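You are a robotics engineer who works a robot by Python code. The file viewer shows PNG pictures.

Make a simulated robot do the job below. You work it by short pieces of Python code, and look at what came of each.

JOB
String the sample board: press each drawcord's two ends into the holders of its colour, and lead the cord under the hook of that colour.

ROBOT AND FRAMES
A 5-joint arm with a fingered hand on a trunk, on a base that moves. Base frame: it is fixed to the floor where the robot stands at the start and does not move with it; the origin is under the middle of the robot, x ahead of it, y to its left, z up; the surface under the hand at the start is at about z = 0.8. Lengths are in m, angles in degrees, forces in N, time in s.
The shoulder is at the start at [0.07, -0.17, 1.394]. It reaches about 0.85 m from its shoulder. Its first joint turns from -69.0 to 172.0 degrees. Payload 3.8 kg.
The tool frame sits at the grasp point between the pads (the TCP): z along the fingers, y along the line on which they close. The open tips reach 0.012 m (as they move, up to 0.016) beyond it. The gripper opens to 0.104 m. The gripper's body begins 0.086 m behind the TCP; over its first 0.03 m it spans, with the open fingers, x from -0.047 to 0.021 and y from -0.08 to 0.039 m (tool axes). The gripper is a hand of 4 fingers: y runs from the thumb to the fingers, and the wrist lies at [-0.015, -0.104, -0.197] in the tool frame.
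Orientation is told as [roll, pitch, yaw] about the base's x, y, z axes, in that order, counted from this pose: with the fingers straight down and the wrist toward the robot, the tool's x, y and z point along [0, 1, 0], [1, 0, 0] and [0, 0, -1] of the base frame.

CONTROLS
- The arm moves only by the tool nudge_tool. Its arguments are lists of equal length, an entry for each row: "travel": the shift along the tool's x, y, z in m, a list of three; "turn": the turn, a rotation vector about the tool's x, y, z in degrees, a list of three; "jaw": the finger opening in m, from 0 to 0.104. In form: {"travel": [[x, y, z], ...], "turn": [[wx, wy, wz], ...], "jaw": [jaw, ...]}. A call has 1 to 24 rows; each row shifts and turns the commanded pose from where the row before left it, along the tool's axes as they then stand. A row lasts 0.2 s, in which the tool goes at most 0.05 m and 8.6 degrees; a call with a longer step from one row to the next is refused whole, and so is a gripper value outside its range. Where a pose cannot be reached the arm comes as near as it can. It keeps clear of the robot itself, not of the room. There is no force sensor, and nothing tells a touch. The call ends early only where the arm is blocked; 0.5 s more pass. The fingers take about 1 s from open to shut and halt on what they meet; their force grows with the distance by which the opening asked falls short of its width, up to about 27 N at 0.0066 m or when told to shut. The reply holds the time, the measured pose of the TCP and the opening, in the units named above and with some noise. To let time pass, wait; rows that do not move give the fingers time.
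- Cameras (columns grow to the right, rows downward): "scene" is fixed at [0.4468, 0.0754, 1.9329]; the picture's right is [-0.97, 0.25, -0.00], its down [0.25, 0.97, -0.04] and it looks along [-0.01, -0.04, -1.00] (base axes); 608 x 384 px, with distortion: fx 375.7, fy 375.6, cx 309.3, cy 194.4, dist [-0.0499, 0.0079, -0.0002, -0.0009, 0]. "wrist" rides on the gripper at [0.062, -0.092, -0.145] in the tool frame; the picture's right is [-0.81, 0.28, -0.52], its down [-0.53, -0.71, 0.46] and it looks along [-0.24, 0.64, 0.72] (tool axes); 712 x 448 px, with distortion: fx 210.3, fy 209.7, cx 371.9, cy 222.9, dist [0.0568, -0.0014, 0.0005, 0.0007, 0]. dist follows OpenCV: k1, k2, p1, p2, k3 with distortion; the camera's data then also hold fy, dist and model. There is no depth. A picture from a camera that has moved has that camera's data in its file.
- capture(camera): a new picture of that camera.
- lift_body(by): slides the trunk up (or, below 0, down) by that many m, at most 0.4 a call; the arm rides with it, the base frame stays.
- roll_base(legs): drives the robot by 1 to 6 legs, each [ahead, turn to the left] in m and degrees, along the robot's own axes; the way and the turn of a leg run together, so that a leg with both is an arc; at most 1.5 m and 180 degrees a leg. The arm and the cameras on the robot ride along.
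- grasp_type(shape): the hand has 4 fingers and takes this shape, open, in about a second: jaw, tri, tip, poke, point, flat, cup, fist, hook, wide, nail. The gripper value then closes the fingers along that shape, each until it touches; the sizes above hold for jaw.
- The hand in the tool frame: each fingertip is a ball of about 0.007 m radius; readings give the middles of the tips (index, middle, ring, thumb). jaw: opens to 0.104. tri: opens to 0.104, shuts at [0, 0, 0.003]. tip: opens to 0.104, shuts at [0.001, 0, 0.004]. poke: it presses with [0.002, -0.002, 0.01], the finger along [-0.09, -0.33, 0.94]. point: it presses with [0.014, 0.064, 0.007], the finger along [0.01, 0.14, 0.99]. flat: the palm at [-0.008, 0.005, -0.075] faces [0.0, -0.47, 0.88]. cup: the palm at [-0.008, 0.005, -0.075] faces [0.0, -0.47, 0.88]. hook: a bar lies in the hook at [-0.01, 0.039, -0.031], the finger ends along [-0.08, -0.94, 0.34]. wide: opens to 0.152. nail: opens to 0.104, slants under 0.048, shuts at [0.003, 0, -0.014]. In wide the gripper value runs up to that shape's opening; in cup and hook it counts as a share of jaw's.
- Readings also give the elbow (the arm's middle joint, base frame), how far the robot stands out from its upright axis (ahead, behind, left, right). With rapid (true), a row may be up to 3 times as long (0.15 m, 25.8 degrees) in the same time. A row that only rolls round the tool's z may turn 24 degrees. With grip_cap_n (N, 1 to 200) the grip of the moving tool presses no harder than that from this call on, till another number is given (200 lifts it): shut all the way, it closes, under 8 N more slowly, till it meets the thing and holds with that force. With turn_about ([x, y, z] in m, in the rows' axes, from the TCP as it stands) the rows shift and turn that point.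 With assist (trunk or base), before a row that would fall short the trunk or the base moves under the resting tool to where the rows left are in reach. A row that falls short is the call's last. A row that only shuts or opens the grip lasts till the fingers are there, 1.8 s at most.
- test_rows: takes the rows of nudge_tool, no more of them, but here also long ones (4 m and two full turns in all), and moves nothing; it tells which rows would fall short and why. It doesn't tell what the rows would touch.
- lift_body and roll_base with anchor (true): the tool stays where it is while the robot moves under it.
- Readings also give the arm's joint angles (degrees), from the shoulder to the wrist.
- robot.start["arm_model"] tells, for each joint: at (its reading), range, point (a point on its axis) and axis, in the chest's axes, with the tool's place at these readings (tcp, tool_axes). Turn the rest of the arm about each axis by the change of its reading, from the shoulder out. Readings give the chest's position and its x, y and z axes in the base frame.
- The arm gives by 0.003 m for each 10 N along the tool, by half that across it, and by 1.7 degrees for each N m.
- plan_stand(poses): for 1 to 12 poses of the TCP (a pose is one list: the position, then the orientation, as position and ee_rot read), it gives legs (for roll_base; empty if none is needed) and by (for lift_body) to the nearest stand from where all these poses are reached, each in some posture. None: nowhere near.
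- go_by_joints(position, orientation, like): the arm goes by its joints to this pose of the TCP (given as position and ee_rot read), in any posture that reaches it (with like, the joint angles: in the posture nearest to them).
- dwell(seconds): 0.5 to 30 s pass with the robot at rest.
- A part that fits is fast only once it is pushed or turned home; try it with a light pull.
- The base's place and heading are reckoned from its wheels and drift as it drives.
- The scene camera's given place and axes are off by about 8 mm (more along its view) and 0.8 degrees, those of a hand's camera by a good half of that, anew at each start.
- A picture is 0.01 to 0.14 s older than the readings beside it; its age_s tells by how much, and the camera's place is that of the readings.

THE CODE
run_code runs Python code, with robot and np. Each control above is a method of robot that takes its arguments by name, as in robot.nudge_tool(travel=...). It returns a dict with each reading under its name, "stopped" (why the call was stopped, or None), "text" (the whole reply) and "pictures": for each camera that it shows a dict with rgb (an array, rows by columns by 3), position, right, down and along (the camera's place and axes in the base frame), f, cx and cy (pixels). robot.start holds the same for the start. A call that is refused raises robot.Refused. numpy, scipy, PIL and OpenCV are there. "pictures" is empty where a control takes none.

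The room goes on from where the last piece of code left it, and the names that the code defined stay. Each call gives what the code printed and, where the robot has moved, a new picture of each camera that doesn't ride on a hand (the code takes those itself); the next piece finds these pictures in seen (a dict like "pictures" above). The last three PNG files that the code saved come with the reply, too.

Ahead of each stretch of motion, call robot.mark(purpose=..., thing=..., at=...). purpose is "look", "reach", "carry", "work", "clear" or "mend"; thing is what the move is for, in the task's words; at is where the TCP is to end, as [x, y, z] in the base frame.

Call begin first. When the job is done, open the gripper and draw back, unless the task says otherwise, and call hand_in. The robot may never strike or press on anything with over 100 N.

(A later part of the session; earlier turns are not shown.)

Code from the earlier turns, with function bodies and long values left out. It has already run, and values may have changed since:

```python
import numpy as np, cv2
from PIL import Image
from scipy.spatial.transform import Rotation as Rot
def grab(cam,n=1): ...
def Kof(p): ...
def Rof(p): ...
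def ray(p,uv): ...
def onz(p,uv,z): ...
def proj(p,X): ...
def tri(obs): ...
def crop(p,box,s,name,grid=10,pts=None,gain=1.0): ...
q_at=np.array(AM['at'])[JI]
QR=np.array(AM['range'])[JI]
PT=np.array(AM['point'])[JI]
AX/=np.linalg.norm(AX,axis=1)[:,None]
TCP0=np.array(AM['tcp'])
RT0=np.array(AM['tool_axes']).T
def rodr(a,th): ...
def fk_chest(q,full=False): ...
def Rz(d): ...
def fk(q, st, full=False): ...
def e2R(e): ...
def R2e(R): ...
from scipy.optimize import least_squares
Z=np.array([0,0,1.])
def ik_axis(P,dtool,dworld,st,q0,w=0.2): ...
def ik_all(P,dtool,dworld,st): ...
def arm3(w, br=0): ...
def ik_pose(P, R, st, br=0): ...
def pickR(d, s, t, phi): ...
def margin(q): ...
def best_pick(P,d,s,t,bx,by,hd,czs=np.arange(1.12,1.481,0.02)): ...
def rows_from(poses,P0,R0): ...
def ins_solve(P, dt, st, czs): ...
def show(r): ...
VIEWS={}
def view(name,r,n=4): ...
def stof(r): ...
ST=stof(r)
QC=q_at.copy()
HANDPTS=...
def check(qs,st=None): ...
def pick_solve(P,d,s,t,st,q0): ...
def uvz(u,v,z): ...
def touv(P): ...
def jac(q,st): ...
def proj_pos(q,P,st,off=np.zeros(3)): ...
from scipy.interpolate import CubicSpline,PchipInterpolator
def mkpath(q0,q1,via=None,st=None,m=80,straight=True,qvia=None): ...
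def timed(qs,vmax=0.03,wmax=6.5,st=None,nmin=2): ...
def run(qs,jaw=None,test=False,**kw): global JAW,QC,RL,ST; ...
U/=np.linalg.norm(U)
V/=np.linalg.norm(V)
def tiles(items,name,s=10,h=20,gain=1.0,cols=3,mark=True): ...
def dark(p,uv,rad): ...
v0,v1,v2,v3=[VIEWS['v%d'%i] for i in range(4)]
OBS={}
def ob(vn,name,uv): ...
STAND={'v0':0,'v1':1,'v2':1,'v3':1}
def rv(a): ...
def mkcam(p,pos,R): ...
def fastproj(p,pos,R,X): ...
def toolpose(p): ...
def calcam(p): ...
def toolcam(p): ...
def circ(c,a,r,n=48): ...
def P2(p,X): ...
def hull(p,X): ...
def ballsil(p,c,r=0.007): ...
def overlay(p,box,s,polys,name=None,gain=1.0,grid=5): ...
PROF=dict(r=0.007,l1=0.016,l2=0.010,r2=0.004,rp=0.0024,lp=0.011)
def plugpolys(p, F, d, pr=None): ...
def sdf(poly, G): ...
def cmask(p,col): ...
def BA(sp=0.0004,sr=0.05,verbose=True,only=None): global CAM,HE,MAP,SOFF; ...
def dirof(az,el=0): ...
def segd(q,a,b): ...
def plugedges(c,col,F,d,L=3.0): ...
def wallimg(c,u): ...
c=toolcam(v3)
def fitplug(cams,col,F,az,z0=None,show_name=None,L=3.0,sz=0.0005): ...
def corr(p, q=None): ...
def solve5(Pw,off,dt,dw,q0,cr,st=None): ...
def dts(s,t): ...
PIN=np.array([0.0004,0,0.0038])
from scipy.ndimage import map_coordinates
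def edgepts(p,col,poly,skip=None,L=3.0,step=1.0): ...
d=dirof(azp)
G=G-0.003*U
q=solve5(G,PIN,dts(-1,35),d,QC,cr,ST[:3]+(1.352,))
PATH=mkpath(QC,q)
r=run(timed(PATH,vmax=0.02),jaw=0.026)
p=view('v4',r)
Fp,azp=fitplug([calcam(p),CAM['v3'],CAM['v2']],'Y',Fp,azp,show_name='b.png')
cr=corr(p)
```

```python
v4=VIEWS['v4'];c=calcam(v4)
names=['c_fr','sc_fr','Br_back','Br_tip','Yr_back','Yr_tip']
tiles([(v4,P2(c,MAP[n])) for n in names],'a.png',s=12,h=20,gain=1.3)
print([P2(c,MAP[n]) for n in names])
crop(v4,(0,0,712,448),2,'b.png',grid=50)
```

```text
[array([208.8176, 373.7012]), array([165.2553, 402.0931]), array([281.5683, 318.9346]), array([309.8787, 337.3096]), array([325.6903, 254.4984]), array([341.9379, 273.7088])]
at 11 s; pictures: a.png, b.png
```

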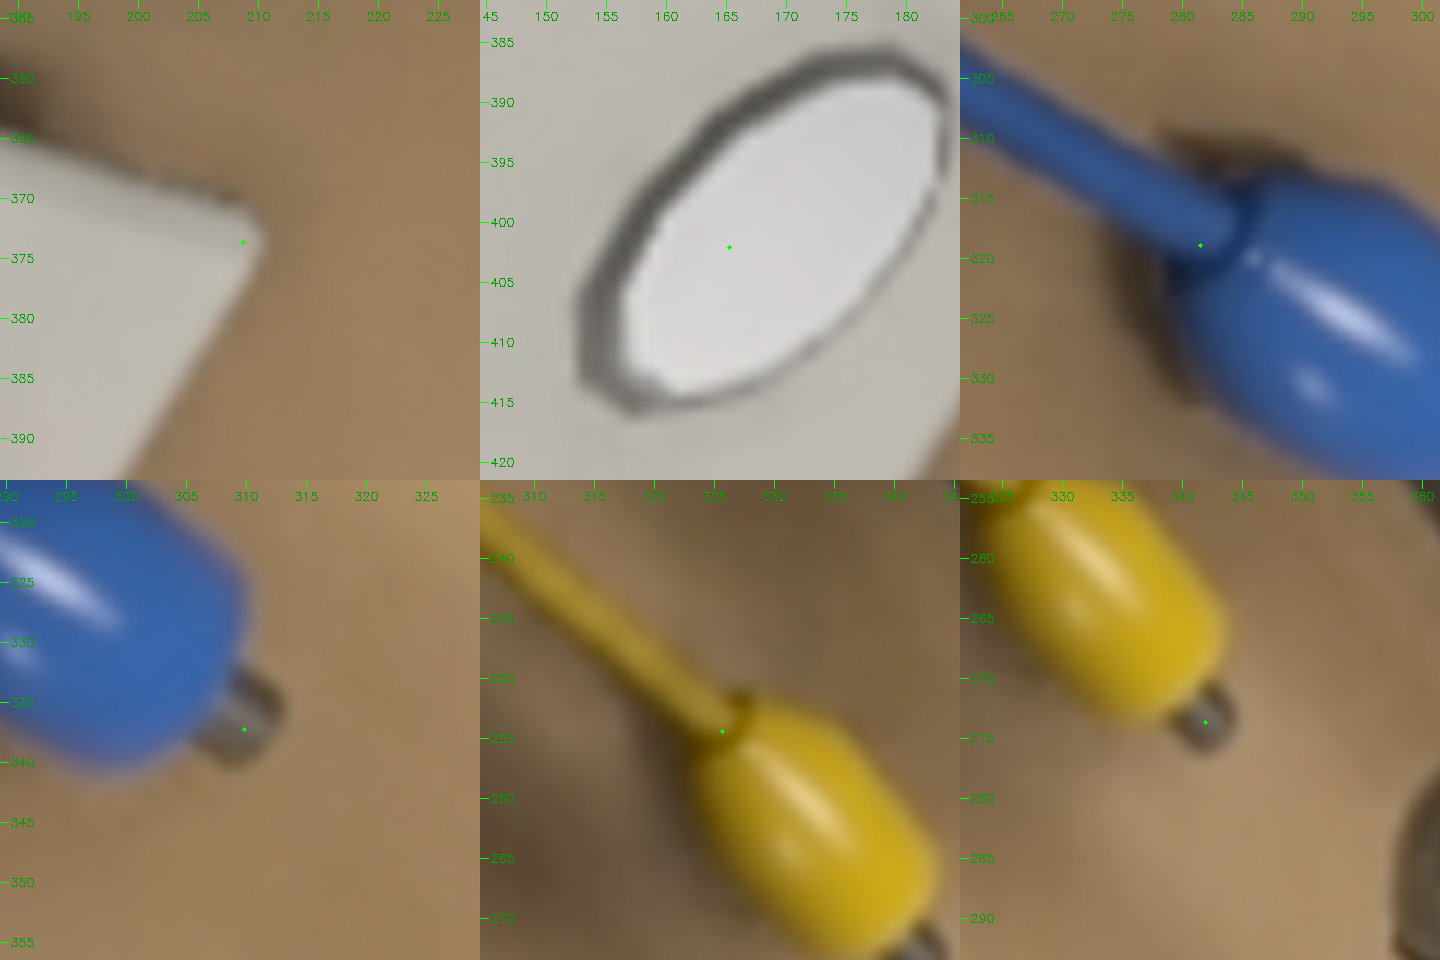

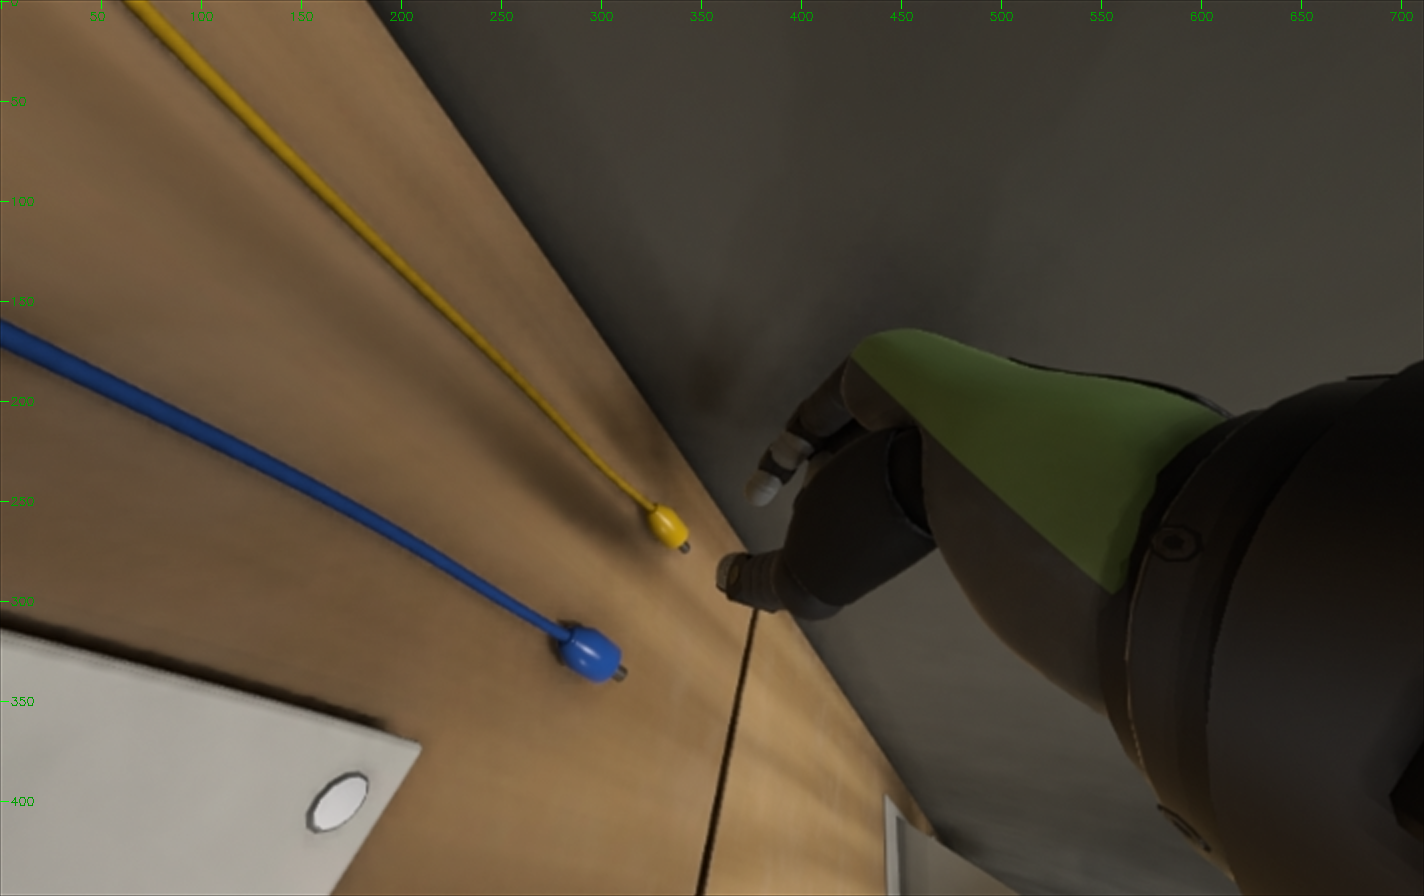

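```python
ob('v4','Br_back',(282.0,318.4));ob('v4','Br_tip',(309.8,337.0));ob('v4','Yr_back',(325.8,254.2));ob('v4','Yr_tip',(342.0,273.8));ob('v4','sc_fr',(167.0,401.3))
BA(only='YBsch')
cr=corr(v4);P,R=toolpose(v4);print('pinch',touv(P+R@PIN), 'dir',np.degrees(np.arctan2((R@dts(-1,35))@V,(R@dts(-1,35))@U)),(R@dts(-1,35))[2])
r=robot.lift_body(by=-0.040);show(r);RL=r;ST=ST[:3]+(ST[3]-0.040,)
p=view('v5',r);STAND['v5']=1;P,R=toolpose(p);print('pinch',touv(P+R@PIN),[touv(P+R@np.array(r['fingertips'][j])) for j in (0,3)])
c=calcam(p);d=MAP['Yr_tip']-MAP['Yr_back'];d/=np.linalg.norm(d);F=MAP['Yr_tip']-0.0115*d
overlay(c,(320,210,420,310),12,plugpolys(c,F,d)+[ballsil(toolcam(p),r['fingertips'][j]) for j in (0,3)],'a.png',gain=1.5)
```

```text
cost 38.87250559799882 88
he [-0.2737 -0.162   0.2207] [-2.2732 -0.8656 -2.5156] sd [0.0956 0.1836 0.1256] [0.6056 0.4688 0.7085]
sc [-0.7222  0.6248  0.4281] [-5.9915 -3.9464 28.0248]
so {0: array([ 0.0007, -0.003 , -0.0033]), 1: array([0., 0., 0.])} z [0.83   0.8144]
v0 [-0.    0.01 -0.  ] [ 0.06 -0.05 -0.09]
v1 [-0.03  0.01 -0.  ] [0.05 0.26 0.01]
v2 [ 0.04 -0.02  0.02] [-0.13 -0.25 -0.03]
v3 [-0.01  0.   -0.  ] [0.06 0.12 0.15]
v4 [-0.  0.  0.] [-0.08 -0.07 -0.12]
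Bl_back [0.696  0.4109 0.8097] []
Bl_tip [0.6964 0.4483 0.8086] []
Br_back [ 0.6914 -0.1192  0.8093] [('v3', [-0.5, -0.0]), ('v2', [0.6, -0.1]), ('v0', [0.4, -0.0]), ('s', [0.1, -0.5])]
Br_tip [ 0.6918 -0.1548  0.8082] [('v0', [-0.2, 0.4]), ('s', [-0.1, 0.4])]
Yl_back [0.7541 0.3995 0.8099] []
Yl_tip [0.7556 0.4373 0.8074] []
Yr_back [ 0.7535 -0.1309  0.81  ] [('v0', [0.4, -0.3]), ('s', [0.2, -0.4])]
Yr_tip [ 0.7549 -0.1658  0.808 ] [('v3', [0.1, 0.7]), ('v2', [-0.0, -0.6]), ('s', [-0.4, 0.5])]
c_fl [0.6572 0.379  0.8144] []
c_fr [ 0.6563 -0.0907  0.8144] [('s', [0.1, 0.4])]
c_nl [0.427  0.3783 0.8144] []
c_nr [ 0.4278 -0.0916  0.8144] []
hB_l [0.5324 0.3343 0.83  ] []
hB_r [ 0.4702 -0.047   0.83  ] []
hR_l [0.4702 0.334  0.83  ] []
hR_r [ 0.5945 -0.0467  0.83  ] []
hY_l [0.5944 0.3342 0.8301] []
hY_r [ 0.5324 -0.0469  0.83  ] []
sc_fl [0.6472 0.3696 0.814 ] []
sc_fr [ 0.6457 -0.0799  0.8164] []
pinch [ 0.7524 -0.1461  0.8524] dir -89.79737451900208 -0.007236923242674355
t 11.9 pos [0.6912, -0.3273, 0.8163] rot [-34.6, -3.6, -14.3] w 0.0265 stopped None
  q [-16.9, 52.0, 0.0, 58.9, 0.0, -52.1, 60.0] base [0.0417, 0.0451, 45.2] chest [0.0414, 0.0422, 1.3562] [0.7061, 0.7081, 0.0001] tips [0.0012, 0.0198, 0.0032] [0.0003, -0.0218, 0.0035]
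pinch [ 0.752  -0.1448  0.8125] [array([ 0.7718, -0.1437,  0.8138]), array([ 0.7302, -0.1448,  0.8115])]
at 12 s; pictures: scene, a.png
```

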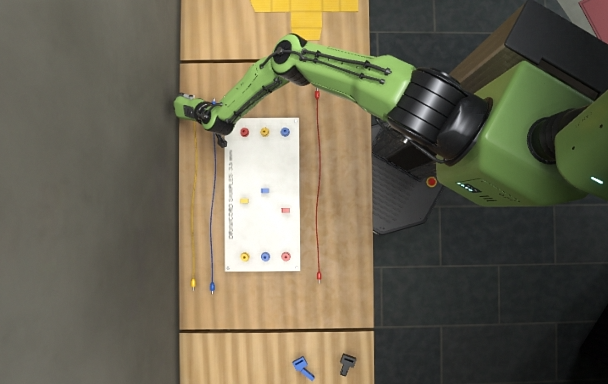

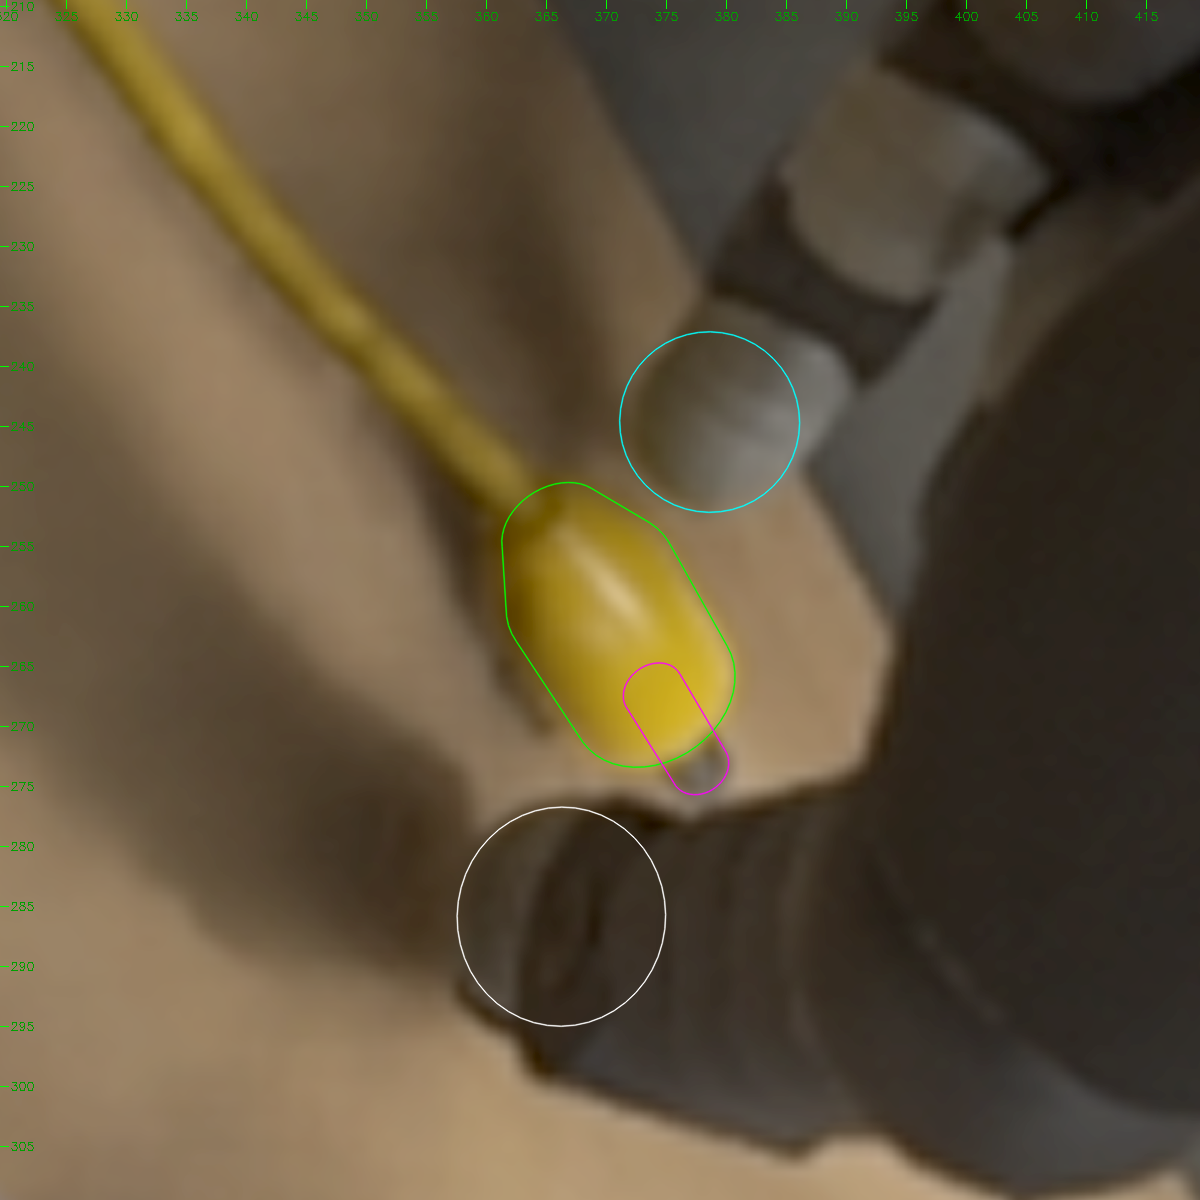

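```python
v5=VIEWS['v5'];cr=corr(v5)
G=uvz(0.7527,-0.1447,0.8098);d=dirof(np.radians(-89.3))
q=solve5(G,PIN,dts(-1,35),d,QC,cr);print(q-QC)
robot.mark(purpose='reach',thing='yellow drawcord end',at=(G-fk(q,ST)[1]@PIN).tolist())
r=run([q,q,q],jaw=[0.022,0.0,0.0],grip_cap_n=18)
p=view('v6',r);STAND['v6']=1;P,R=toolpose(p);print('pinch',touv(P+R@PIN),[touv(P+R@np.array(r['fingertips'][j])) for j in (0,3)])
c=calcam(p);d=MAP['Yr_tip']-MAP['Yr_back'];d/=np.linalg.norm(d);F=MAP['Yr_tip']-0.0115*d
A=overlay(c,(340,230,400,300),12,plugpolys(c,F,d)+[ballsil(toolcam(p),r['fingertips'][j]) for j in (0,3)],gain=1.5)
Image.fromarray(np.hstack([A,crop(c,(340,230,400,300),12,None,gain=1.5,grid=5)])).save('a.png')
```

```text
[ 1.0287 -0.4452 -1.2571  0.5912 -1.674 ]
t 14.0 pos [0.6935, -0.3279, 0.8129] rot [-35.0, -2.9, -13.8] w 0.0088 stopped None
  q [-16.0, 51.6, 0.0, 57.8, 0.0, -51.5, 58.4] base [0.0417, 0.0451, 45.2] chest [0.0416, 0.0421, 1.3562] [0.7061, 0.7081, 0.0001] tips [0.0007, 0.0112, 0.0039] [0.0002, -0.0118, 0.0031]
  dq [ 0.1 -0.1 -0.3  0.4 -0. ] dP uvz mm [1.6 3.4 0.5] dR [ 0.1 -0.1  0.1]
pinch [ 0.7514 -0.1446  0.8102] [array([ 0.7626, -0.1443,  0.8105]), array([ 0.7396, -0.1446,  0.8103])]
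at 14 s; pictures: scene, a.png
```

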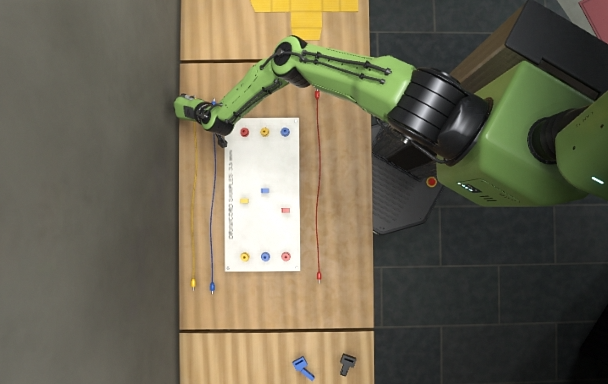

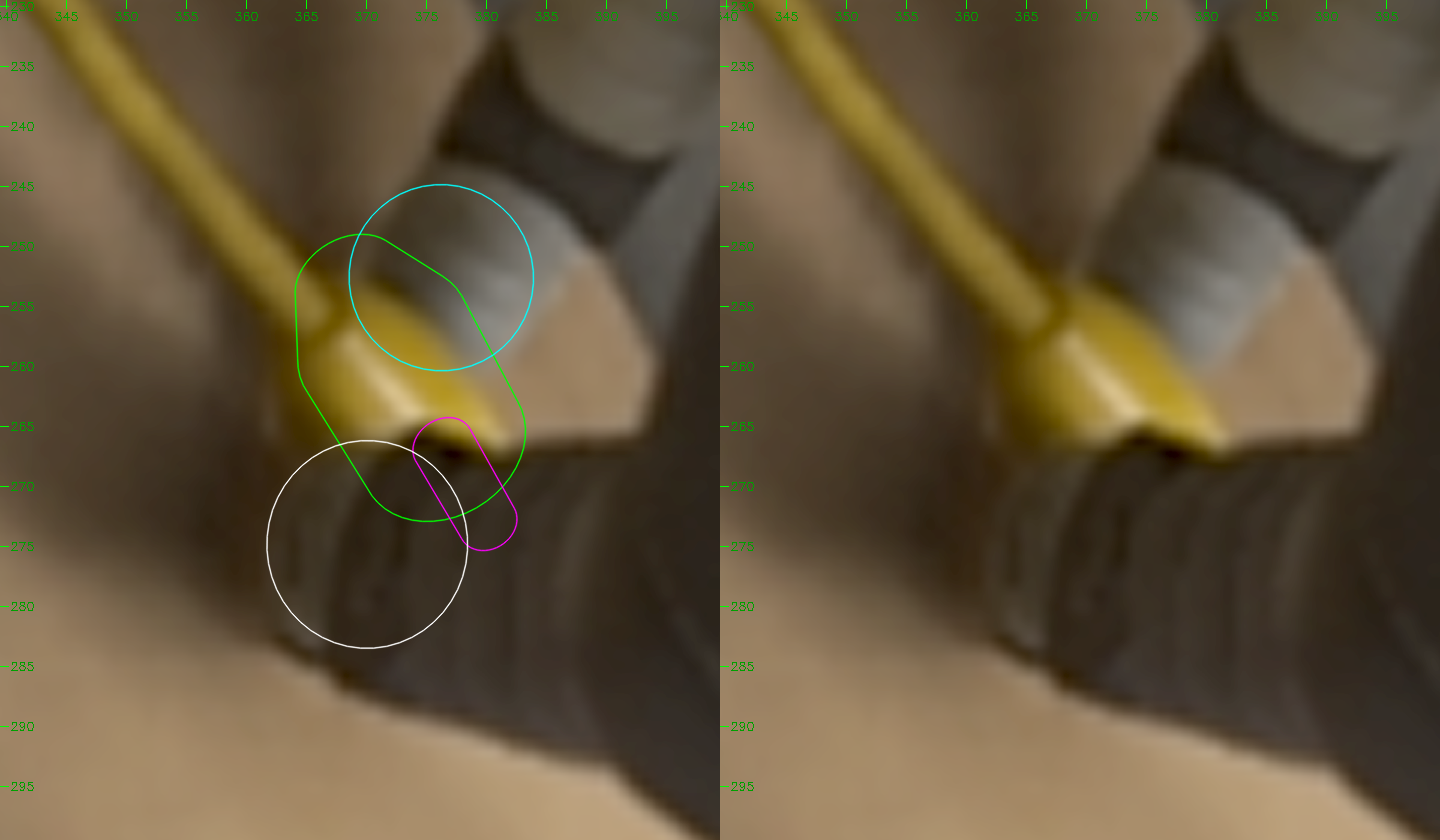

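```python
v6=VIEWS['v6']
PS=np.array([0,-0.013,-0.017,-0.0205,-0.0232]);PR=np.array([0.0066,0.0066,0.006,0.0047,0.0027]);LP=0.0117;RP=0.0024;LB=0.0232
def plugpolys(p,F,d,pr=None):
    ps,prr=pr if pr is not None else (PS,PR)
    body=hull(p,np.vstack([circ(F+s*d,d,r_,40) for s,r_ in zip(ps,prr)]))
    pin=hull(p,np.vstack([circ(F,d,RP,20),circ(F+d*LP,d,RP,20)]))
    return [body,pin]
def plugedges(c,col,F,d,L=2.5,occ=None):
    b,pn=plugpolys(c,F,d);Bk=F-d*LB;a,e=P2(c,Bk),P2(c,Bk-0.01*d);w=np.linalg.norm(P2(c,circ(Bk,d,0.002))-a,axis=1).max()+2
    return edgepts(c,col,b,lambda q:segd(q,a,e)<w or sdf(pn,q[None])[0]>-1.5 or (occ is not None and occ(q)),L)
ob('v5','Yr_back',(364.0,251.9));ob('v5','Yr_tip',(377.9,273.4))
BA(verbose=False)
cams=[CAM[v] for v in ['v5','v4','v3','v2']]
d=MAP['Yr_tip']-MAP['Yr_back'];print(np.linalg.norm(d));d/=np.linalg.norm(d);F=MAP['Yr_tip']-LP*d
x=np.r_[F,np.radians(-89),0,PR[1:4],LB,LP]
for it in range(3):
    E=[plugedges(c,'Y',x[:3],dirof(x[3],x[4])) for c in cams]
    def f(x):
        d=dirof(x[3],x[4]);pr=(PS*x[8]/-PS[-1],np.r_[x[5],x[5:8],0.0027])
        o=[sdf(plugpolys(c,x[:3],d,pr)[0],e)/0.5 for c,e in zip(cams,E)]
        for c,v in zip(cams,['v5','v4','v3','v2']): o+=[(P2(c,x[:3]+x[9]*d)-OBS[v,'Yr_tip'])/0.4,(P2(c,x[:3]-x[8]*d)-OBS[v,'Yr_back'])/0.4]
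        return np.concatenate(o+[[x[4]/0.01]])
    s=least_squares(f,x,x_scale=0.001);x=s.x
    PS=PS*x[8]/-PS[-1];PR=np.r_[x[5],x[5:8],0.0027];LB=x[8];LP=x[9]
print(touv(x[:3]),np.degrees(x[3:5]),PS,PR,LP,np.std(s.fun)*0.5)
F0,az0=x[:3].copy(),x[3]
T=[]
for c in cams[:3]:
    d=dirof(x[3],x[4]);X,Y=P2(c,x[:3]-0.006*d).round().astype(int);T.append(overlay(c,(X-20,Y-20,X+20,Y+20),12,plugpolys(c,x[:3],d),gain=1.3))
Image.fromarray(np.hstack(T)).save('a.png')
def fithand(p,col,Ft,dt,back=None,tip=None,occ=None,wd=None,name='b.png',sy=0.0004,ss=0.002,s0=None,L=2.5,box=None,sx=0.002):
    # pose of the plug in the tool frame; priors: axis passes between the tips; wd = (direction, sigma) pairs that d should be normal to
    c=toolcam(p);ft=np.array(p['r']['fingertips']);mid=(ft[0]+ft[3])/2;ya=ft[0]-ft[3];ya/=np.linalg.norm(ya)
    e1=np.cross(dt,[0,1,0]);e1/=np.linalg.norm(e1);e2=np.cross(e1,dt)
    def un(x):
        d=dt+x[3]*e1+x[4]*e2;return x[:3],d/np.linalg.norm(d)
    x=np.r_[Ft,0,0]
    for it in range(4):
        E=plugedges(c,col,*un(x),L=L,occ=occ)
        def f(x):
            F,d=un(x);s=(F-mid)@d;A=F-s*d-mid
            o=[sdf(plugpolys(c,F,d)[0],E)/0.6,[A@ya/sy,A@e1/sx,x[3]/0.1,x[4]/0.1]]
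            if s0 is not None:o.append([(s-s0)/ss])
            if back is not None:o.append((P2(c,F-LB*d)-back)/0.3)
            if tip is not None:o.append((P2(c,F+LP*d)-tip)/0.3)
            for w,sg in (wd or []):o.append([d@w/sg])
            return np.concatenate(o)
        s=least_squares(f,x,x_scale=0.001);x=s.x
    F,d=un(x);C=np.linalg.inv(s.jac.T@s.jac);Jt=np.c_[np.eye(3),LP*e1,LP*e2];Ct=Jt@C@Jt.T;B=np.array([e1,e2,d])
    sm=(F-mid)@d;A=F-sm*d-mid
    print('F',F*1000,'d',d,'t',np.degrees(np.arctan2(d[2],abs(d[0]))).round(1),'yaw',np.degrees(np.arcsin(d[1])).round(1),'tip',(F+LP*d)*1000,'sd tip',1000*np.sqrt(np.diag(B@Ct@B.T)),'s',round(sm*1000,1),'off',(A*1000).round(1),'rms',np.std(s.fun[:len(E)]).round(2)*0.6,len(E))
    box=box or (345,240,395,290)
    Image.fromarray(np.hstack([overlay(c,box,14,plugpolys(c,F,d)+[[e,e+0.1] for e in E],gain=1.5),crop(c,box,14,None,grid=5,gain=1.5)])).save(name)
    return F,d
P,R=toolpose(v6);dt=R.T@dirof(az0);Ft=R.T@(F0-P);Ft[1]=0;print(Ft,dt)
occ=lambda q:q[1]>264.3 
Fh,dh=fithand(v6,'Y',Ft,dt,back=(365.6,256.0),occ=occ,wd=[(R.T@Z,0.02)],s0=(Ft-PIN)@dt,ss=0.001)
print(touv(P+R@Fh),touv(R@dh))
```

```text
0.03443580520421236
[ 0.7552 -0.1548  0.8081] [-90.712   -0.1891] [ 0.     -0.0124 -0.0162 -0.0195 -0.022 ] [0.0064 0.0064 0.0055 0.0044 0.0027] 0.010965845155327983 0.26562429163987306
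[-0.0067  0.      0.0115] [-0.8207 -0.0261  0.5708]
F [-7.1001 -0.2212 11.2282] d [-0.8226  0.0255  0.568 ] t 34.6 yaw 1.5 tip [-16.1208   0.0579  17.457 ] sd tip [0.5671 0.821  0.5489] s 10.6 off [ 1.2 -0.2  1.7] rms 0.22799999999999998 21
[ 0.7514 -0.155   0.8084] [ 0.0389 -0.9992  0.0058]
at 14 s; pictures: a.png, b.png
```

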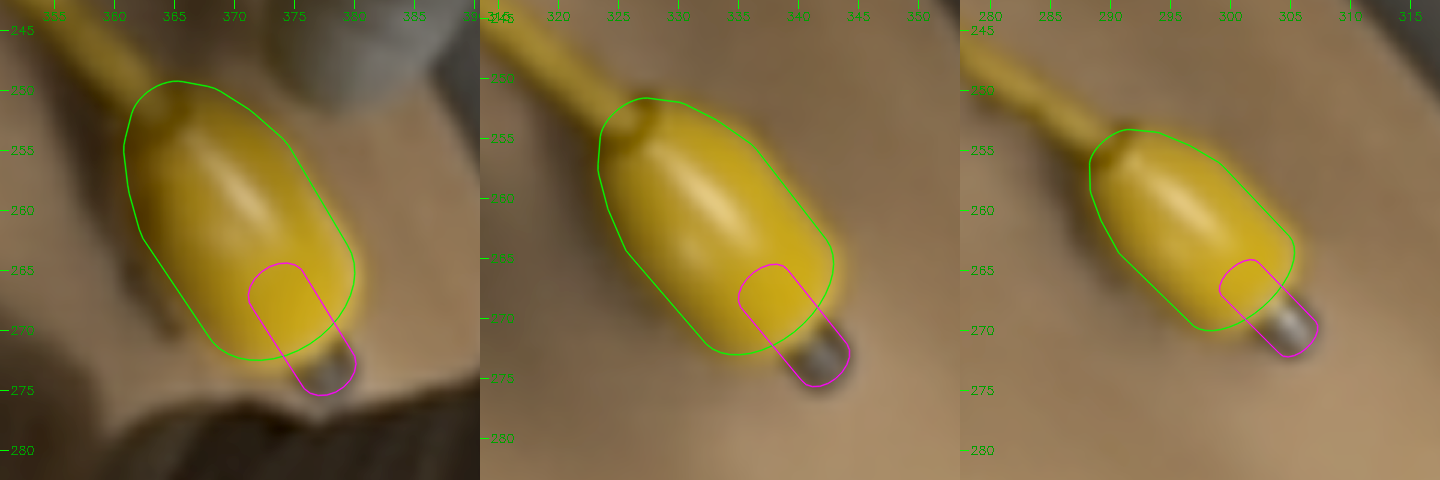

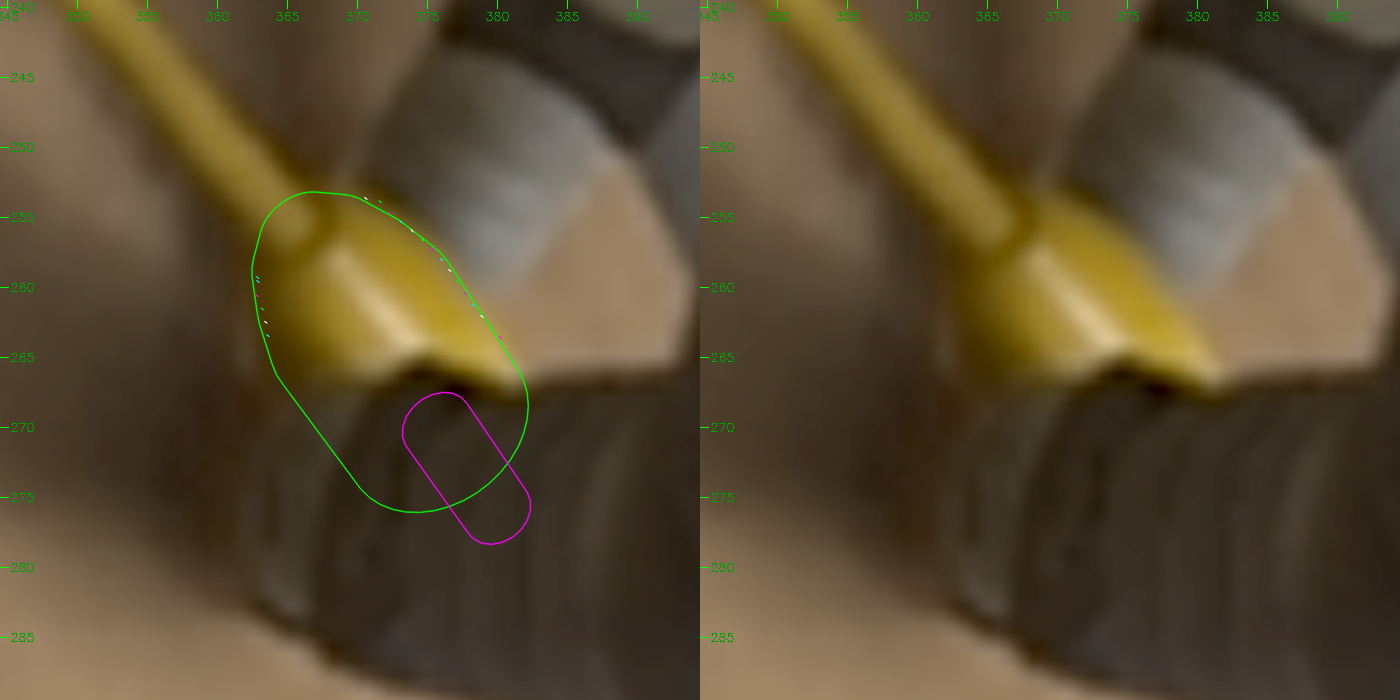

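```python
cr=corr(v6);tip=Fh+LP*dh
Hh=MAP['hY_r'].copy()
qi=solve5(Hh+0.03*Z,tip,dh,-Z,np.array([-40,46,48,58,107.]),cr);print(qi)
qf=solve5(Hh-LP*Z,tip,dh,-Z,qi,cr);print(qf)
P0=fk(QC,ST)[0];P1=fk(qi,ST)[0];print(touv(P0),touv(P1))
qa=proj_pos(QC,P0+0.035*Z-0.012*U,ST)
PATH=mkpath(QC,qi,via=[(0.14,P0+0.035*Z-0.012*U),(0.45,uvz(0.66,-0.125,0.93)),(0.8,P1+0.025*Z+0.02*U-0.015*V)],qvia=[(0.14,qa)])
print(np.c_[check(PATH[::5]),[(fk(q,ST)[1]@dh)[2] for q in PATH[::5]]]);print(PATH[::5].round(0))
qs=timed(PATH,vmax=0.022,wmax=7);print(len(qs),run(qs,test=True))
```

```text
[-48.7488  57.6342  54.0584  66.1051 107.7472]
[-43.5225  50.1507  49.9993  61.3387 107.6702]
[ 0.752  -0.1463  0.8124] [ 0.537  -0.0541  0.8819]
[[ 0.752  -0.1463  0.8124  0.8003  0.8034  0.4256  1.1435  0.638   0.9769  0.0103]
 [ 0.7483 -0.1463  0.8278  0.7967  0.8192  0.4272  1.1498  0.6354  0.9869  0.0693]
 [ 0.7418 -0.1463  0.8436  0.7903  0.8354  0.4284  1.1576  0.6292  0.9967  0.1293]
 [ 0.7326 -0.1455  0.8614  0.7808  0.8537  0.4298  1.1678  0.6189  1.0074  0.1959]
 [ 0.7183 -0.1426  0.883   0.7658  0.876   0.432   1.1821  0.602   1.0201  0.2718]
 [ 0.7009 -0.1379  0.9044  0.7466  0.898   0.4358  1.2011  0.5784  1.033   0.343 ]
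 [ 0.682  -0.1322  0.9214  0.7243  0.9156  0.4424  1.2262  0.5497  1.0446  0.3984]
 [ 0.6635 -0.1262  0.9297  0.7001  0.9232  0.4544  1.2578  0.5203  1.0539  0.4263]
 [ 0.6451 -0.119   0.9293  0.6732  0.9189  0.4766  1.2952  0.4948  1.0619  0.4211]
 [ 0.6242 -0.1089  0.9266  0.645   0.9095  0.518   1.3307  0.4702  1.0666  0.4061]
 [ 0.6028 -0.0972  0.9223  0.6143  0.8816  0.5418  1.2724  0.4127  1.0279  0.4306]
 [ 0.5828 -0.0855  0.9171  0.6042  0.9101  0.3597  1.1023  0.5072  1.0419 -0.9931]
 [ 0.5663 -0.0753  0.9115  0.6923  0.8604  0.5049  1.1873  0.7171  0.9969 -0.7093]
 [ 0.5553 -0.0679  0.9058  0.6588  0.8885  0.5344  1.3336  0.68    1.089  -0.8505]
 [ 0.547  -0.0622  0.899   0.6382  0.8889  0.4817  1.3067  0.6361  1.067  -0.9306]
 [ 0.5406 -0.0576  0.8909  0.6309  0.8832  0.4321  1.2561  0.5987  1.025  -0.9852]
 [ 0.537  -0.0541  0.8819  0.6222  0.8756  0.3992  1.2119  0.57    0.9852 -1.    ]]
[[ -16.   52.   58.  -52.   58.]
 [ -18.   53.   62.  -57.   57.]
 [ -20.   54.   67.  -63.   57.]
 [ -23.   56.   73.  -68.   56.]
 [ -27.   58.   80.  -75.   55.]
 [ -33.   61.   89.  -81.   55.]
 [ -40.   65.   97.  -84.   56.]
 [ -49.   71.  104.  -83.   57.]
 [ -60.   79.  110.  -78.   59.]
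 [ -76.   94.  114.  -75.   62.]
 [-107.  123.  115.  -90.   61.]
 [-190.  500.  -82. -249.   18.]
 [-125.  137.   25.   94.   93.]
 [ -83.  102.   67.   55.   95.]
 [ -68.   81.   68.   54.   98.]
 [ -57.   67.   61.   60.  103.]
 [ -49.   58.   54.   66.  108.]]
277 would fall short: row 13, 14, 15, 16, 17, 18, 19, 20, 21, 22, 23, 24 (row 13: joint 1 at its end (1 is at the shoulder); short by 0.007 m and 7.0 degrees; no clear posture reaches the last pose from here; with assist the robot looks for a place from which the rows are in reach)
at 14 s; pictures: scene
```

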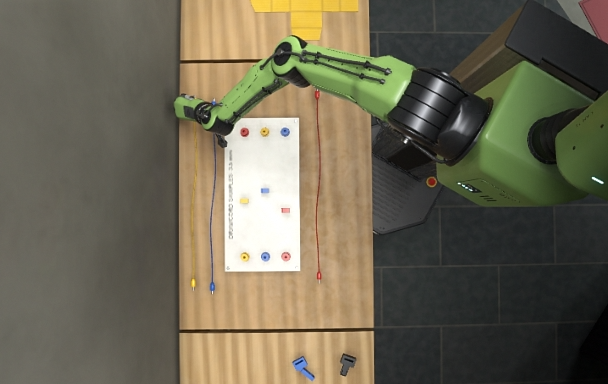

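```python
def fkv(Q,st):
    Q=np.radians(Q-q_at);n=len(Q);R=np.tile(np.eye(3),(n,1,1));t=np.zeros((n,3));pts=[]
    for i in range(5):
        pts.append(R@PT[i]+t);a=AX[i];K=np.array([[0,-a[2],a[1]],[a[2],0,-a[0]],[-a[1],a[0],0]])
        Ri=np.eye(3)+np.sin(Q[:,i])[:,None,None]*K+(1-np.cos(Q[:,i]))[:,None,None]*(K@K);ti=PT[i]-Ri@PT[i]
        t=(R@ti[...,None])[...,0]+t;R=R@Ri
    B=Rz(st[2]);o=np.array([st[0],st[1],st[3]])
    return (R@TCP0+t)@B.T+o,B@R@RT0,np.stack(pts,1)@B.T+o
def optpath(q0,q1,st=None,N=20,zmin=0.87,anchor=None,Lmax=0.51,via=None,wall=0.785,init=None,wq=1.0,extra=None,ramp=0.2):
    st=st or ST;s=np.linspace(0,1,N+1)
    Q0=init if init is not None else q0+(q1-q0)*s[:,None]
    def geo(Q):
        P,R,pts=fkv(Q,st);return P,R,pts,P[:,None]+np.einsum('nij,kj->nki',R,HANDPTS)
    _,_,_,He=geo(np.array([q0,q1]));lo=He[...,2].min(1);hi=(He@U).max(1)
    zl=np.minimum(zmin,np.minimum(lo[0]+max(zmin-lo[0],0)*s/ramp+(1 if lo[0]>zmin else 0)*0,lo[1]+max(zmin-lo[1],0)*(1-s)/ramp));zl=np.where(s>ramp,np.minimum(zmin,lo[1]+max(zmin-lo[1],0)*(1-s)/ramp),np.minimum(zmin,lo[0]+max(zmin-lo[0],0)*s/ramp))
    wl=np.maximum(wall,np.maximum(hi[0]-0.1*s,hi[1]-0.1*(1-s)))
    def f(x):
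        Q=np.vstack([q0,x.reshape(-1,5),q1]);P,R,pts,H=geo(Q)
        o=[wq*np.diff(Q,axis=0).ravel()/8,np.diff(Q,2,axis=0).ravel()/2.5,np.diff(P,axis=0).ravel()/0.02,np.diff(P,2,axis=0).ravel()/0.005,
           np.clip(QR[:,0]+[5,5,18,5,5]-Q,0,None)[1:-1].ravel(),np.clip(Q-QR[:,1]+5,0,None)[1:-1].ravel(),
           np.clip(zl[:,None]-H[...,2],0,None).ravel()/0.002,np.clip(H@U-wl[:,None],0,None).ravel()/0.001,np.clip(pts[:,2:4]@U-0.72,0,None).ravel()/0.002,np.clip(0.93-pts[:,2,2],0,None)/0.002]
        if anchor is not None:o.append(np.clip(np.linalg.norm(P-anchor,axis=1)-Lmax,0,None)/0.004)
        for a,b,w in (via or []):o.append((touv(P[int(round(a*N))])-b)*np.array(w))
        if extra:o.append(extra(Q,P,R,s))
        return np.concatenate(o)
    r_=least_squares(f,Q0[1:-1].ravel(),x_scale=10,max_nfev=80)
    Q=np.vstack([q0,r_.x.reshape(-1,5),q1])
    return CubicSpline(s,Q)(np.linspace(0,1,4*N+1))
st1=ST[:3]+(ST[3]+0.05,)
qi=solve5(Hh+0.022*Z,tip,dh,-Z,np.array([-40,46,48,58,107.]),cr,st1);print(qi)
qf=solve5(Hh-(LP+0.004)*Z,tip,dh,-Z,qi,cr,st1);print(qf)
PATH=optpath(QC,qi,st1,zmin=0.862,anchor=MAP['Yl_back'],Lmax=0.52)
print(np.c_[check(PATH[::5],st1),[(fk(q,ST)[1]@dh)[2] for q in PATH[::5]],[np.linalg.norm(fk(q,st1)[0]-MAP['Yl_back']) for q in PATH[::5]]]);print(PATH[::5].round(0))
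qs=timed(PATH,vmax=0.022,wmax=7);print(len(qs),run(qs,test=True))
```

```text
[-41.0593  47.2031  47.5172  59.9967 107.3638]
[-34.7861  41.1466  39.8251  58.7536 106.2533]
[[ 0.752  -0.1463  0.8624  0.8003  0.8534  0.4256  1.1935  0.638   1.0269  0.0103  0.5485]
 [ 0.7496 -0.1169  0.8651  0.794   0.8558  0.4222  1.2063  0.6211  1.0344 -0.0567  0.5196]
 [ 0.7452 -0.0949  0.8686  0.7863  0.8589  0.4227  1.2214  0.6102  1.0421 -0.1227  0.4982]
 [ 0.7392 -0.0785  0.8715  0.7775  0.8614  0.4255  1.237   0.6041  1.0491 -0.1898  0.4824]
 [ 0.7314 -0.0663  0.8729  0.7706  0.8625  0.429   1.2512  0.6015  1.0547 -0.2622  0.4708]
 [ 0.7218 -0.0573  0.8732  0.765   0.8626  0.4324  1.2631  0.6014  1.0589 -0.3406  0.4625]
 [ 0.7106 -0.0508  0.8731  0.7585  0.8623  0.4349  1.2722  0.6027  1.0617 -0.424   0.457 ]
 [ 0.6978 -0.0464  0.873   0.751   0.862   0.4359  1.2781  0.6041  1.0629 -0.5106  0.4541]
 [ 0.6836 -0.0437  0.8729  0.7421  0.862   0.435   1.2805  0.6047  1.0621 -0.5979  0.4534]
 [ 0.668  -0.0425  0.8728  0.7314  0.862   0.4317  1.2793  0.6033  1.0587 -0.6827  0.4549]
 [ 0.6511 -0.0425  0.8726  0.7189  0.862   0.4259  1.2747  0.5993  1.0526 -0.7619  0.4584]
 [ 0.6333 -0.0434  0.8724  0.7045  0.8622  0.418   1.2674  0.5925  1.044  -0.8324  0.4636]
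 [ 0.6147 -0.045   0.8723  0.6884  0.8627  0.4084  1.2581  0.5828  1.0332 -0.8919  0.4702]
 [ 0.5956 -0.0471  0.8724  0.6706  0.8635  0.3975  1.2473  0.5705  1.0208 -0.939   0.4782]
 [ 0.576  -0.0495  0.8727  0.6514  0.8646  0.3857  1.2356  0.5557  1.007  -0.9728  0.4874]
 [ 0.5561 -0.0522  0.8732  0.6308  0.866   0.3733  1.2232  0.5386  0.9923 -0.993   0.4975]
 [ 0.536  -0.0549  0.8739  0.6091  0.8676  0.3606  1.2106  0.5197  0.9772 -1.      0.5084]]
[[-16.  52.  58. -52.  58.]
 [-22.  54.  66. -47.  61.]
 [-27.  56.  70. -40.  64.]
 [-32.  58.  73. -33.  66.]
 [-36.  61.  74. -26.  70.]
 [-39.  62.  74. -18.  73.]
 [-42.  64.  74. -10.  76.]
 [-43.  65.  72.  -2.  79.]
 [-45.  65.  70.   6.  83.]
 [-46.  64.  68.  13.  86.]
 [-46.  63.  66.  21.  89.]
 [-46.  61.  63.  28.  92.]
 [-45.  59.  60.  35.  95.]
 [-44.  56.  57.  41.  98.]
 [-43.  53.  54.  48. 101.]
 [-42.  50.  51.  54. 104.]
 [-41.  47.  48.  60. 107.]]
18 every row is in reach
at 14 s; pictures: scene
```

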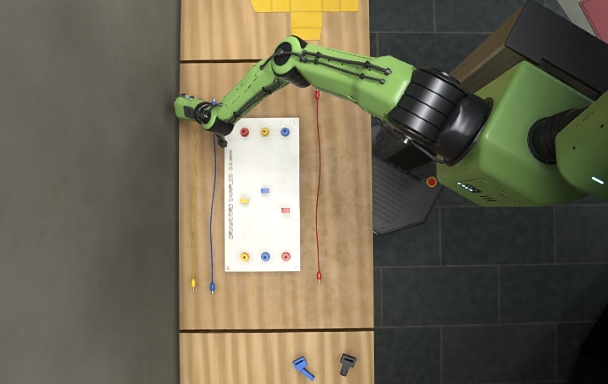

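```python
qi=solve5(Hh+0.025*Z,tip,dh,-Z,qi,cr,st1)
PATH=optpath(QC,qi,st1,zmin=0.88,anchor=MAP['Yl_back'],Lmax=0.535,ramp=0.3)
print(check(PATH[::10],st1))
robot.mark(purpose='carry',thing='yellow drawcord end',at=fk(qi,st1)[0].tolist())
def lift(by):
    global ST,RL
    r=robot.lift_body(by=by);show(r);RL=r;ST=ST[:3]+(ST[3]+by,);return r
r=lift(0.05);p=view('v7',r);STAND['v7']=1
A=crop(p,(345,240,395,290),14,None,grid=5,gain=1.5)
if r['gripper_width']>0.006:
    r=run(timed(PATH,vmax=0.022,wmax=7));p=view('v8',r);STAND['v8']=1
    Image.fromarray(np.hstack([A,crop(p,(345,240,395,290),14,None,grid=5,gain=1.5)])).save('a.png')
    crop(p,(0,0,712,448),2,'b.png',grid=50)
```

```text
[[ 0.752  -0.1463  0.8624  0.8003  0.8534  0.4256  1.1935  0.638   1.0269]
 [ 0.7474 -0.118   0.8747  0.7876  0.8652  0.4257  1.2335  0.6116  1.0463]
 [ 0.7392 -0.0966  0.8869  0.7783  0.8769  0.4406  1.2774  0.6099  1.0695]
 [ 0.7227 -0.0807  0.8915  0.7707  0.8809  0.454   1.3058  0.619   1.0856]
 [ 0.6964 -0.0697  0.8912  0.7558  0.8802  0.4557  1.3129  0.6253  1.0895]
 [ 0.6625 -0.0628  0.8909  0.7323  0.8802  0.4456  1.3034  0.6213  1.0808]
 [ 0.6232 -0.0588  0.8889  0.6995  0.8791  0.4243  1.2802  0.602   1.0575]
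 [ 0.5805 -0.0566  0.8836  0.6579  0.8753  0.3948  1.2479  0.5675  1.0216]
 [ 0.5361 -0.0549  0.8769  0.6099  0.8706  0.3623  1.2133  0.5221  0.9802]]
t 15.1 pos [0.6915, -0.3282, 0.8623] rot [-35.1, -2.9, -13.8] w 0.0086 stopped None
  q [-16.6, 51.9, 0.0, 58.7, 0.0, -52.0, 58.9] base [0.0417, 0.0451, 45.2] chest [0.0413, 0.0403, 1.4034] [0.7061, 0.7081, 0.0] tips [0.0007, 0.0112, 0.0039] [-0.0002, -0.0114, 0.0021]
t 19.5 pos [0.5055, -0.1848, 0.8774] rot [55.1, 1.6, 12.3] w 0.0086 stopped None
  q [-41.6, 47.8, 0.0, 48.1, 0.0, 60.1, 107.4] base [0.0417, 0.0451, 45.2] chest [0.0421, 0.0398, 1.4037] [0.7061, 0.7081, 0.0001] tips [0.0018, 0.0103, 0.004] [0.0, -0.0125, 0.0018]
  dq [-0.1  0.1  0.1 -0.1 -0. ] dP uvz mm [-0.4  3.2  0.5] dR [-0.   0.1  0. ]
at 19 s; pictures: scene, a.png, b.png
```

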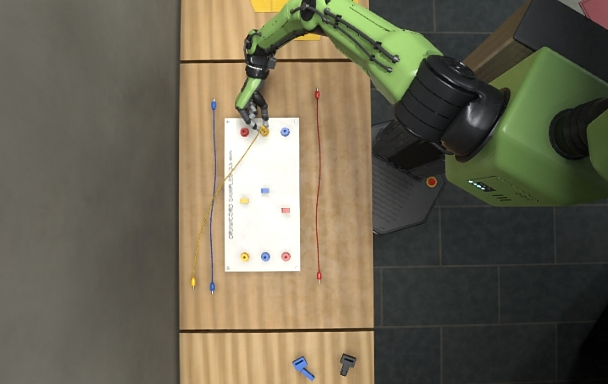

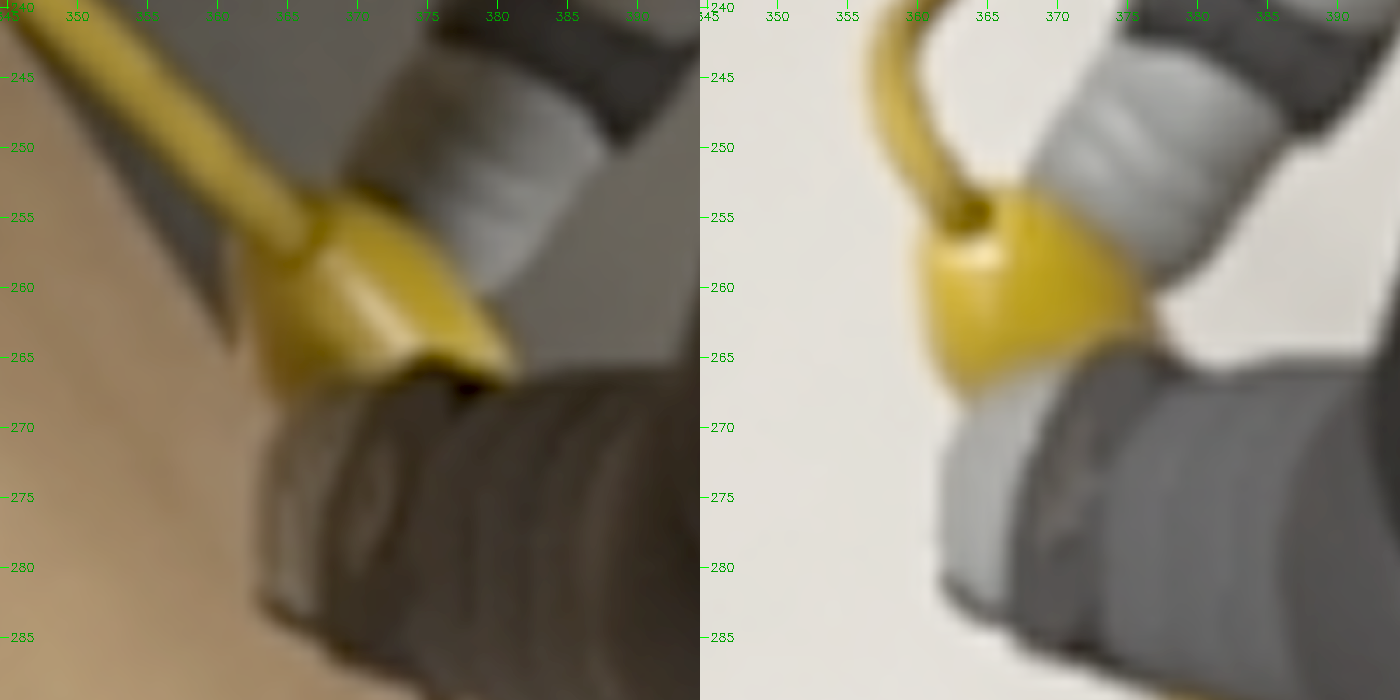

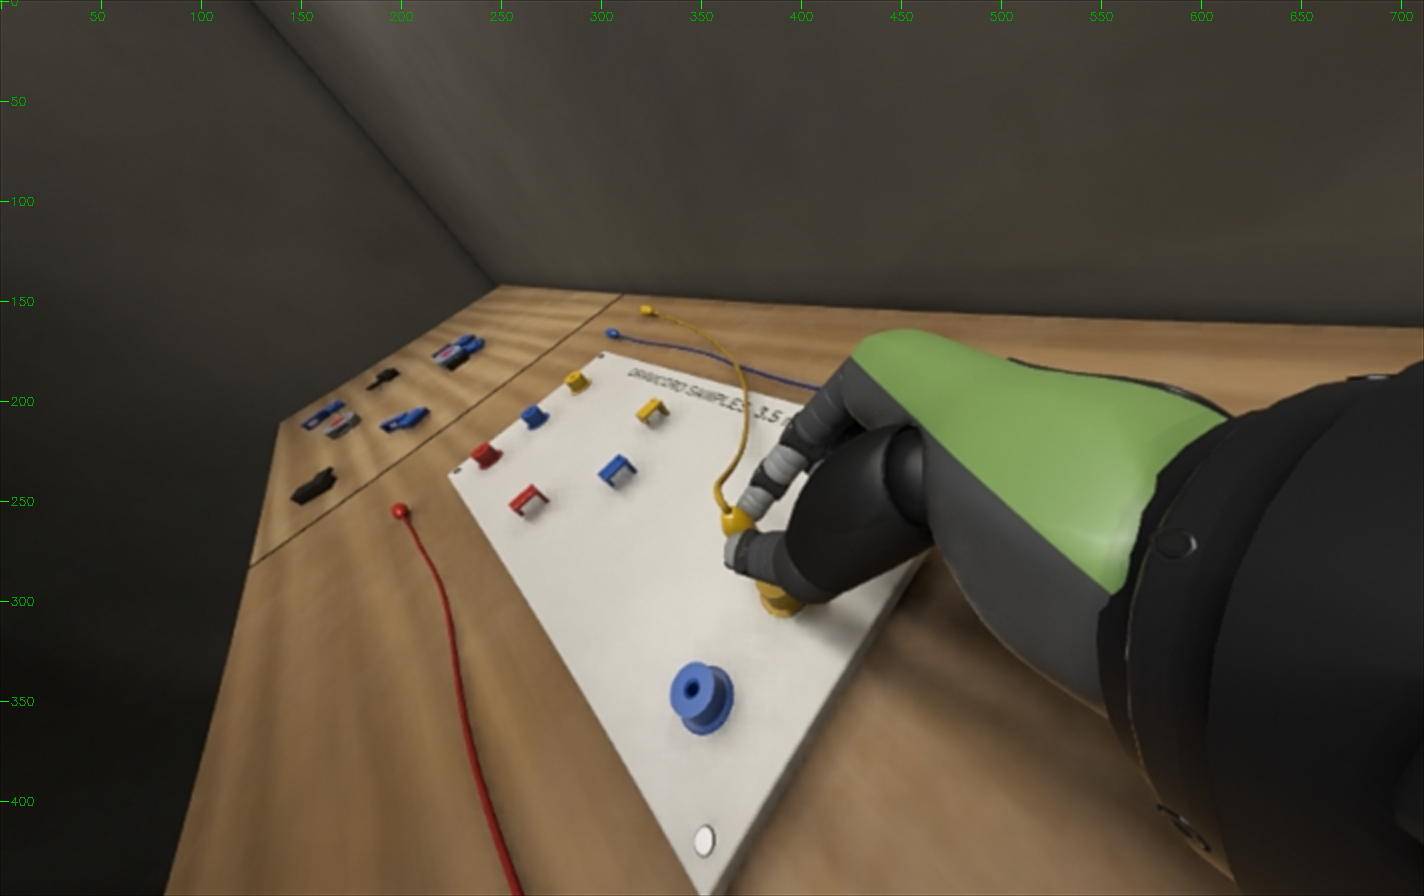

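```python
v8=VIEWS['v8'];c=calcam(v8)
for n,rad in [('hB_r',5),('hR_l',0),('hB_l',0),('hY_l',0),('c_nl',0),('c_fl',0),('c_nr',0)]:print(n,P2(c,MAP[n]))
ob('v8','hB_r',dark(v8,(345.7,344.5),5));print(OBS['v8','hB_r'])
tiles([(v8,P2(c,MAP[n])) for n in ['hB_r','hR_l','hB_l','hY_l','c_nl','c_fl']],'a.png',s=12,h=20)
crop(v8,(245,190,345,270),14,'b.png',grid=5)
Fh2,dh2=fithand(v8,'Y',Fh,dh,back=(363.3,254.5),occ=lambda q:q[1]>265.5-(q[0]-363)*0.22,s0=0.0106,ss=0.001,name='c.png')
```

```text
hB_r [345.9107 342.9904]
hR_l [240.6683 225.5379]
hB_l [265.0275 206.3344]
hY_l [286.8008 188.99  ]
c_nl [223.9909 238.0354]
c_fl [302.3888 176.0073]
c_nr [351.466 448.775]
[345.7327 344.3616]
F [-5.5318 -2.1985 10.8755] d [-0.8545 -0.0719  0.5145] t 31.1 yaw -4.1 tip [-14.902   -2.9867  16.5172] sd tip [1.1418 1.1437 0.6609] s 9.7 off [ 1.8 -0.4  3. ] rms 0.11399999999999999 22
at 19 s; pictures: a.png, b.png, c.png
```

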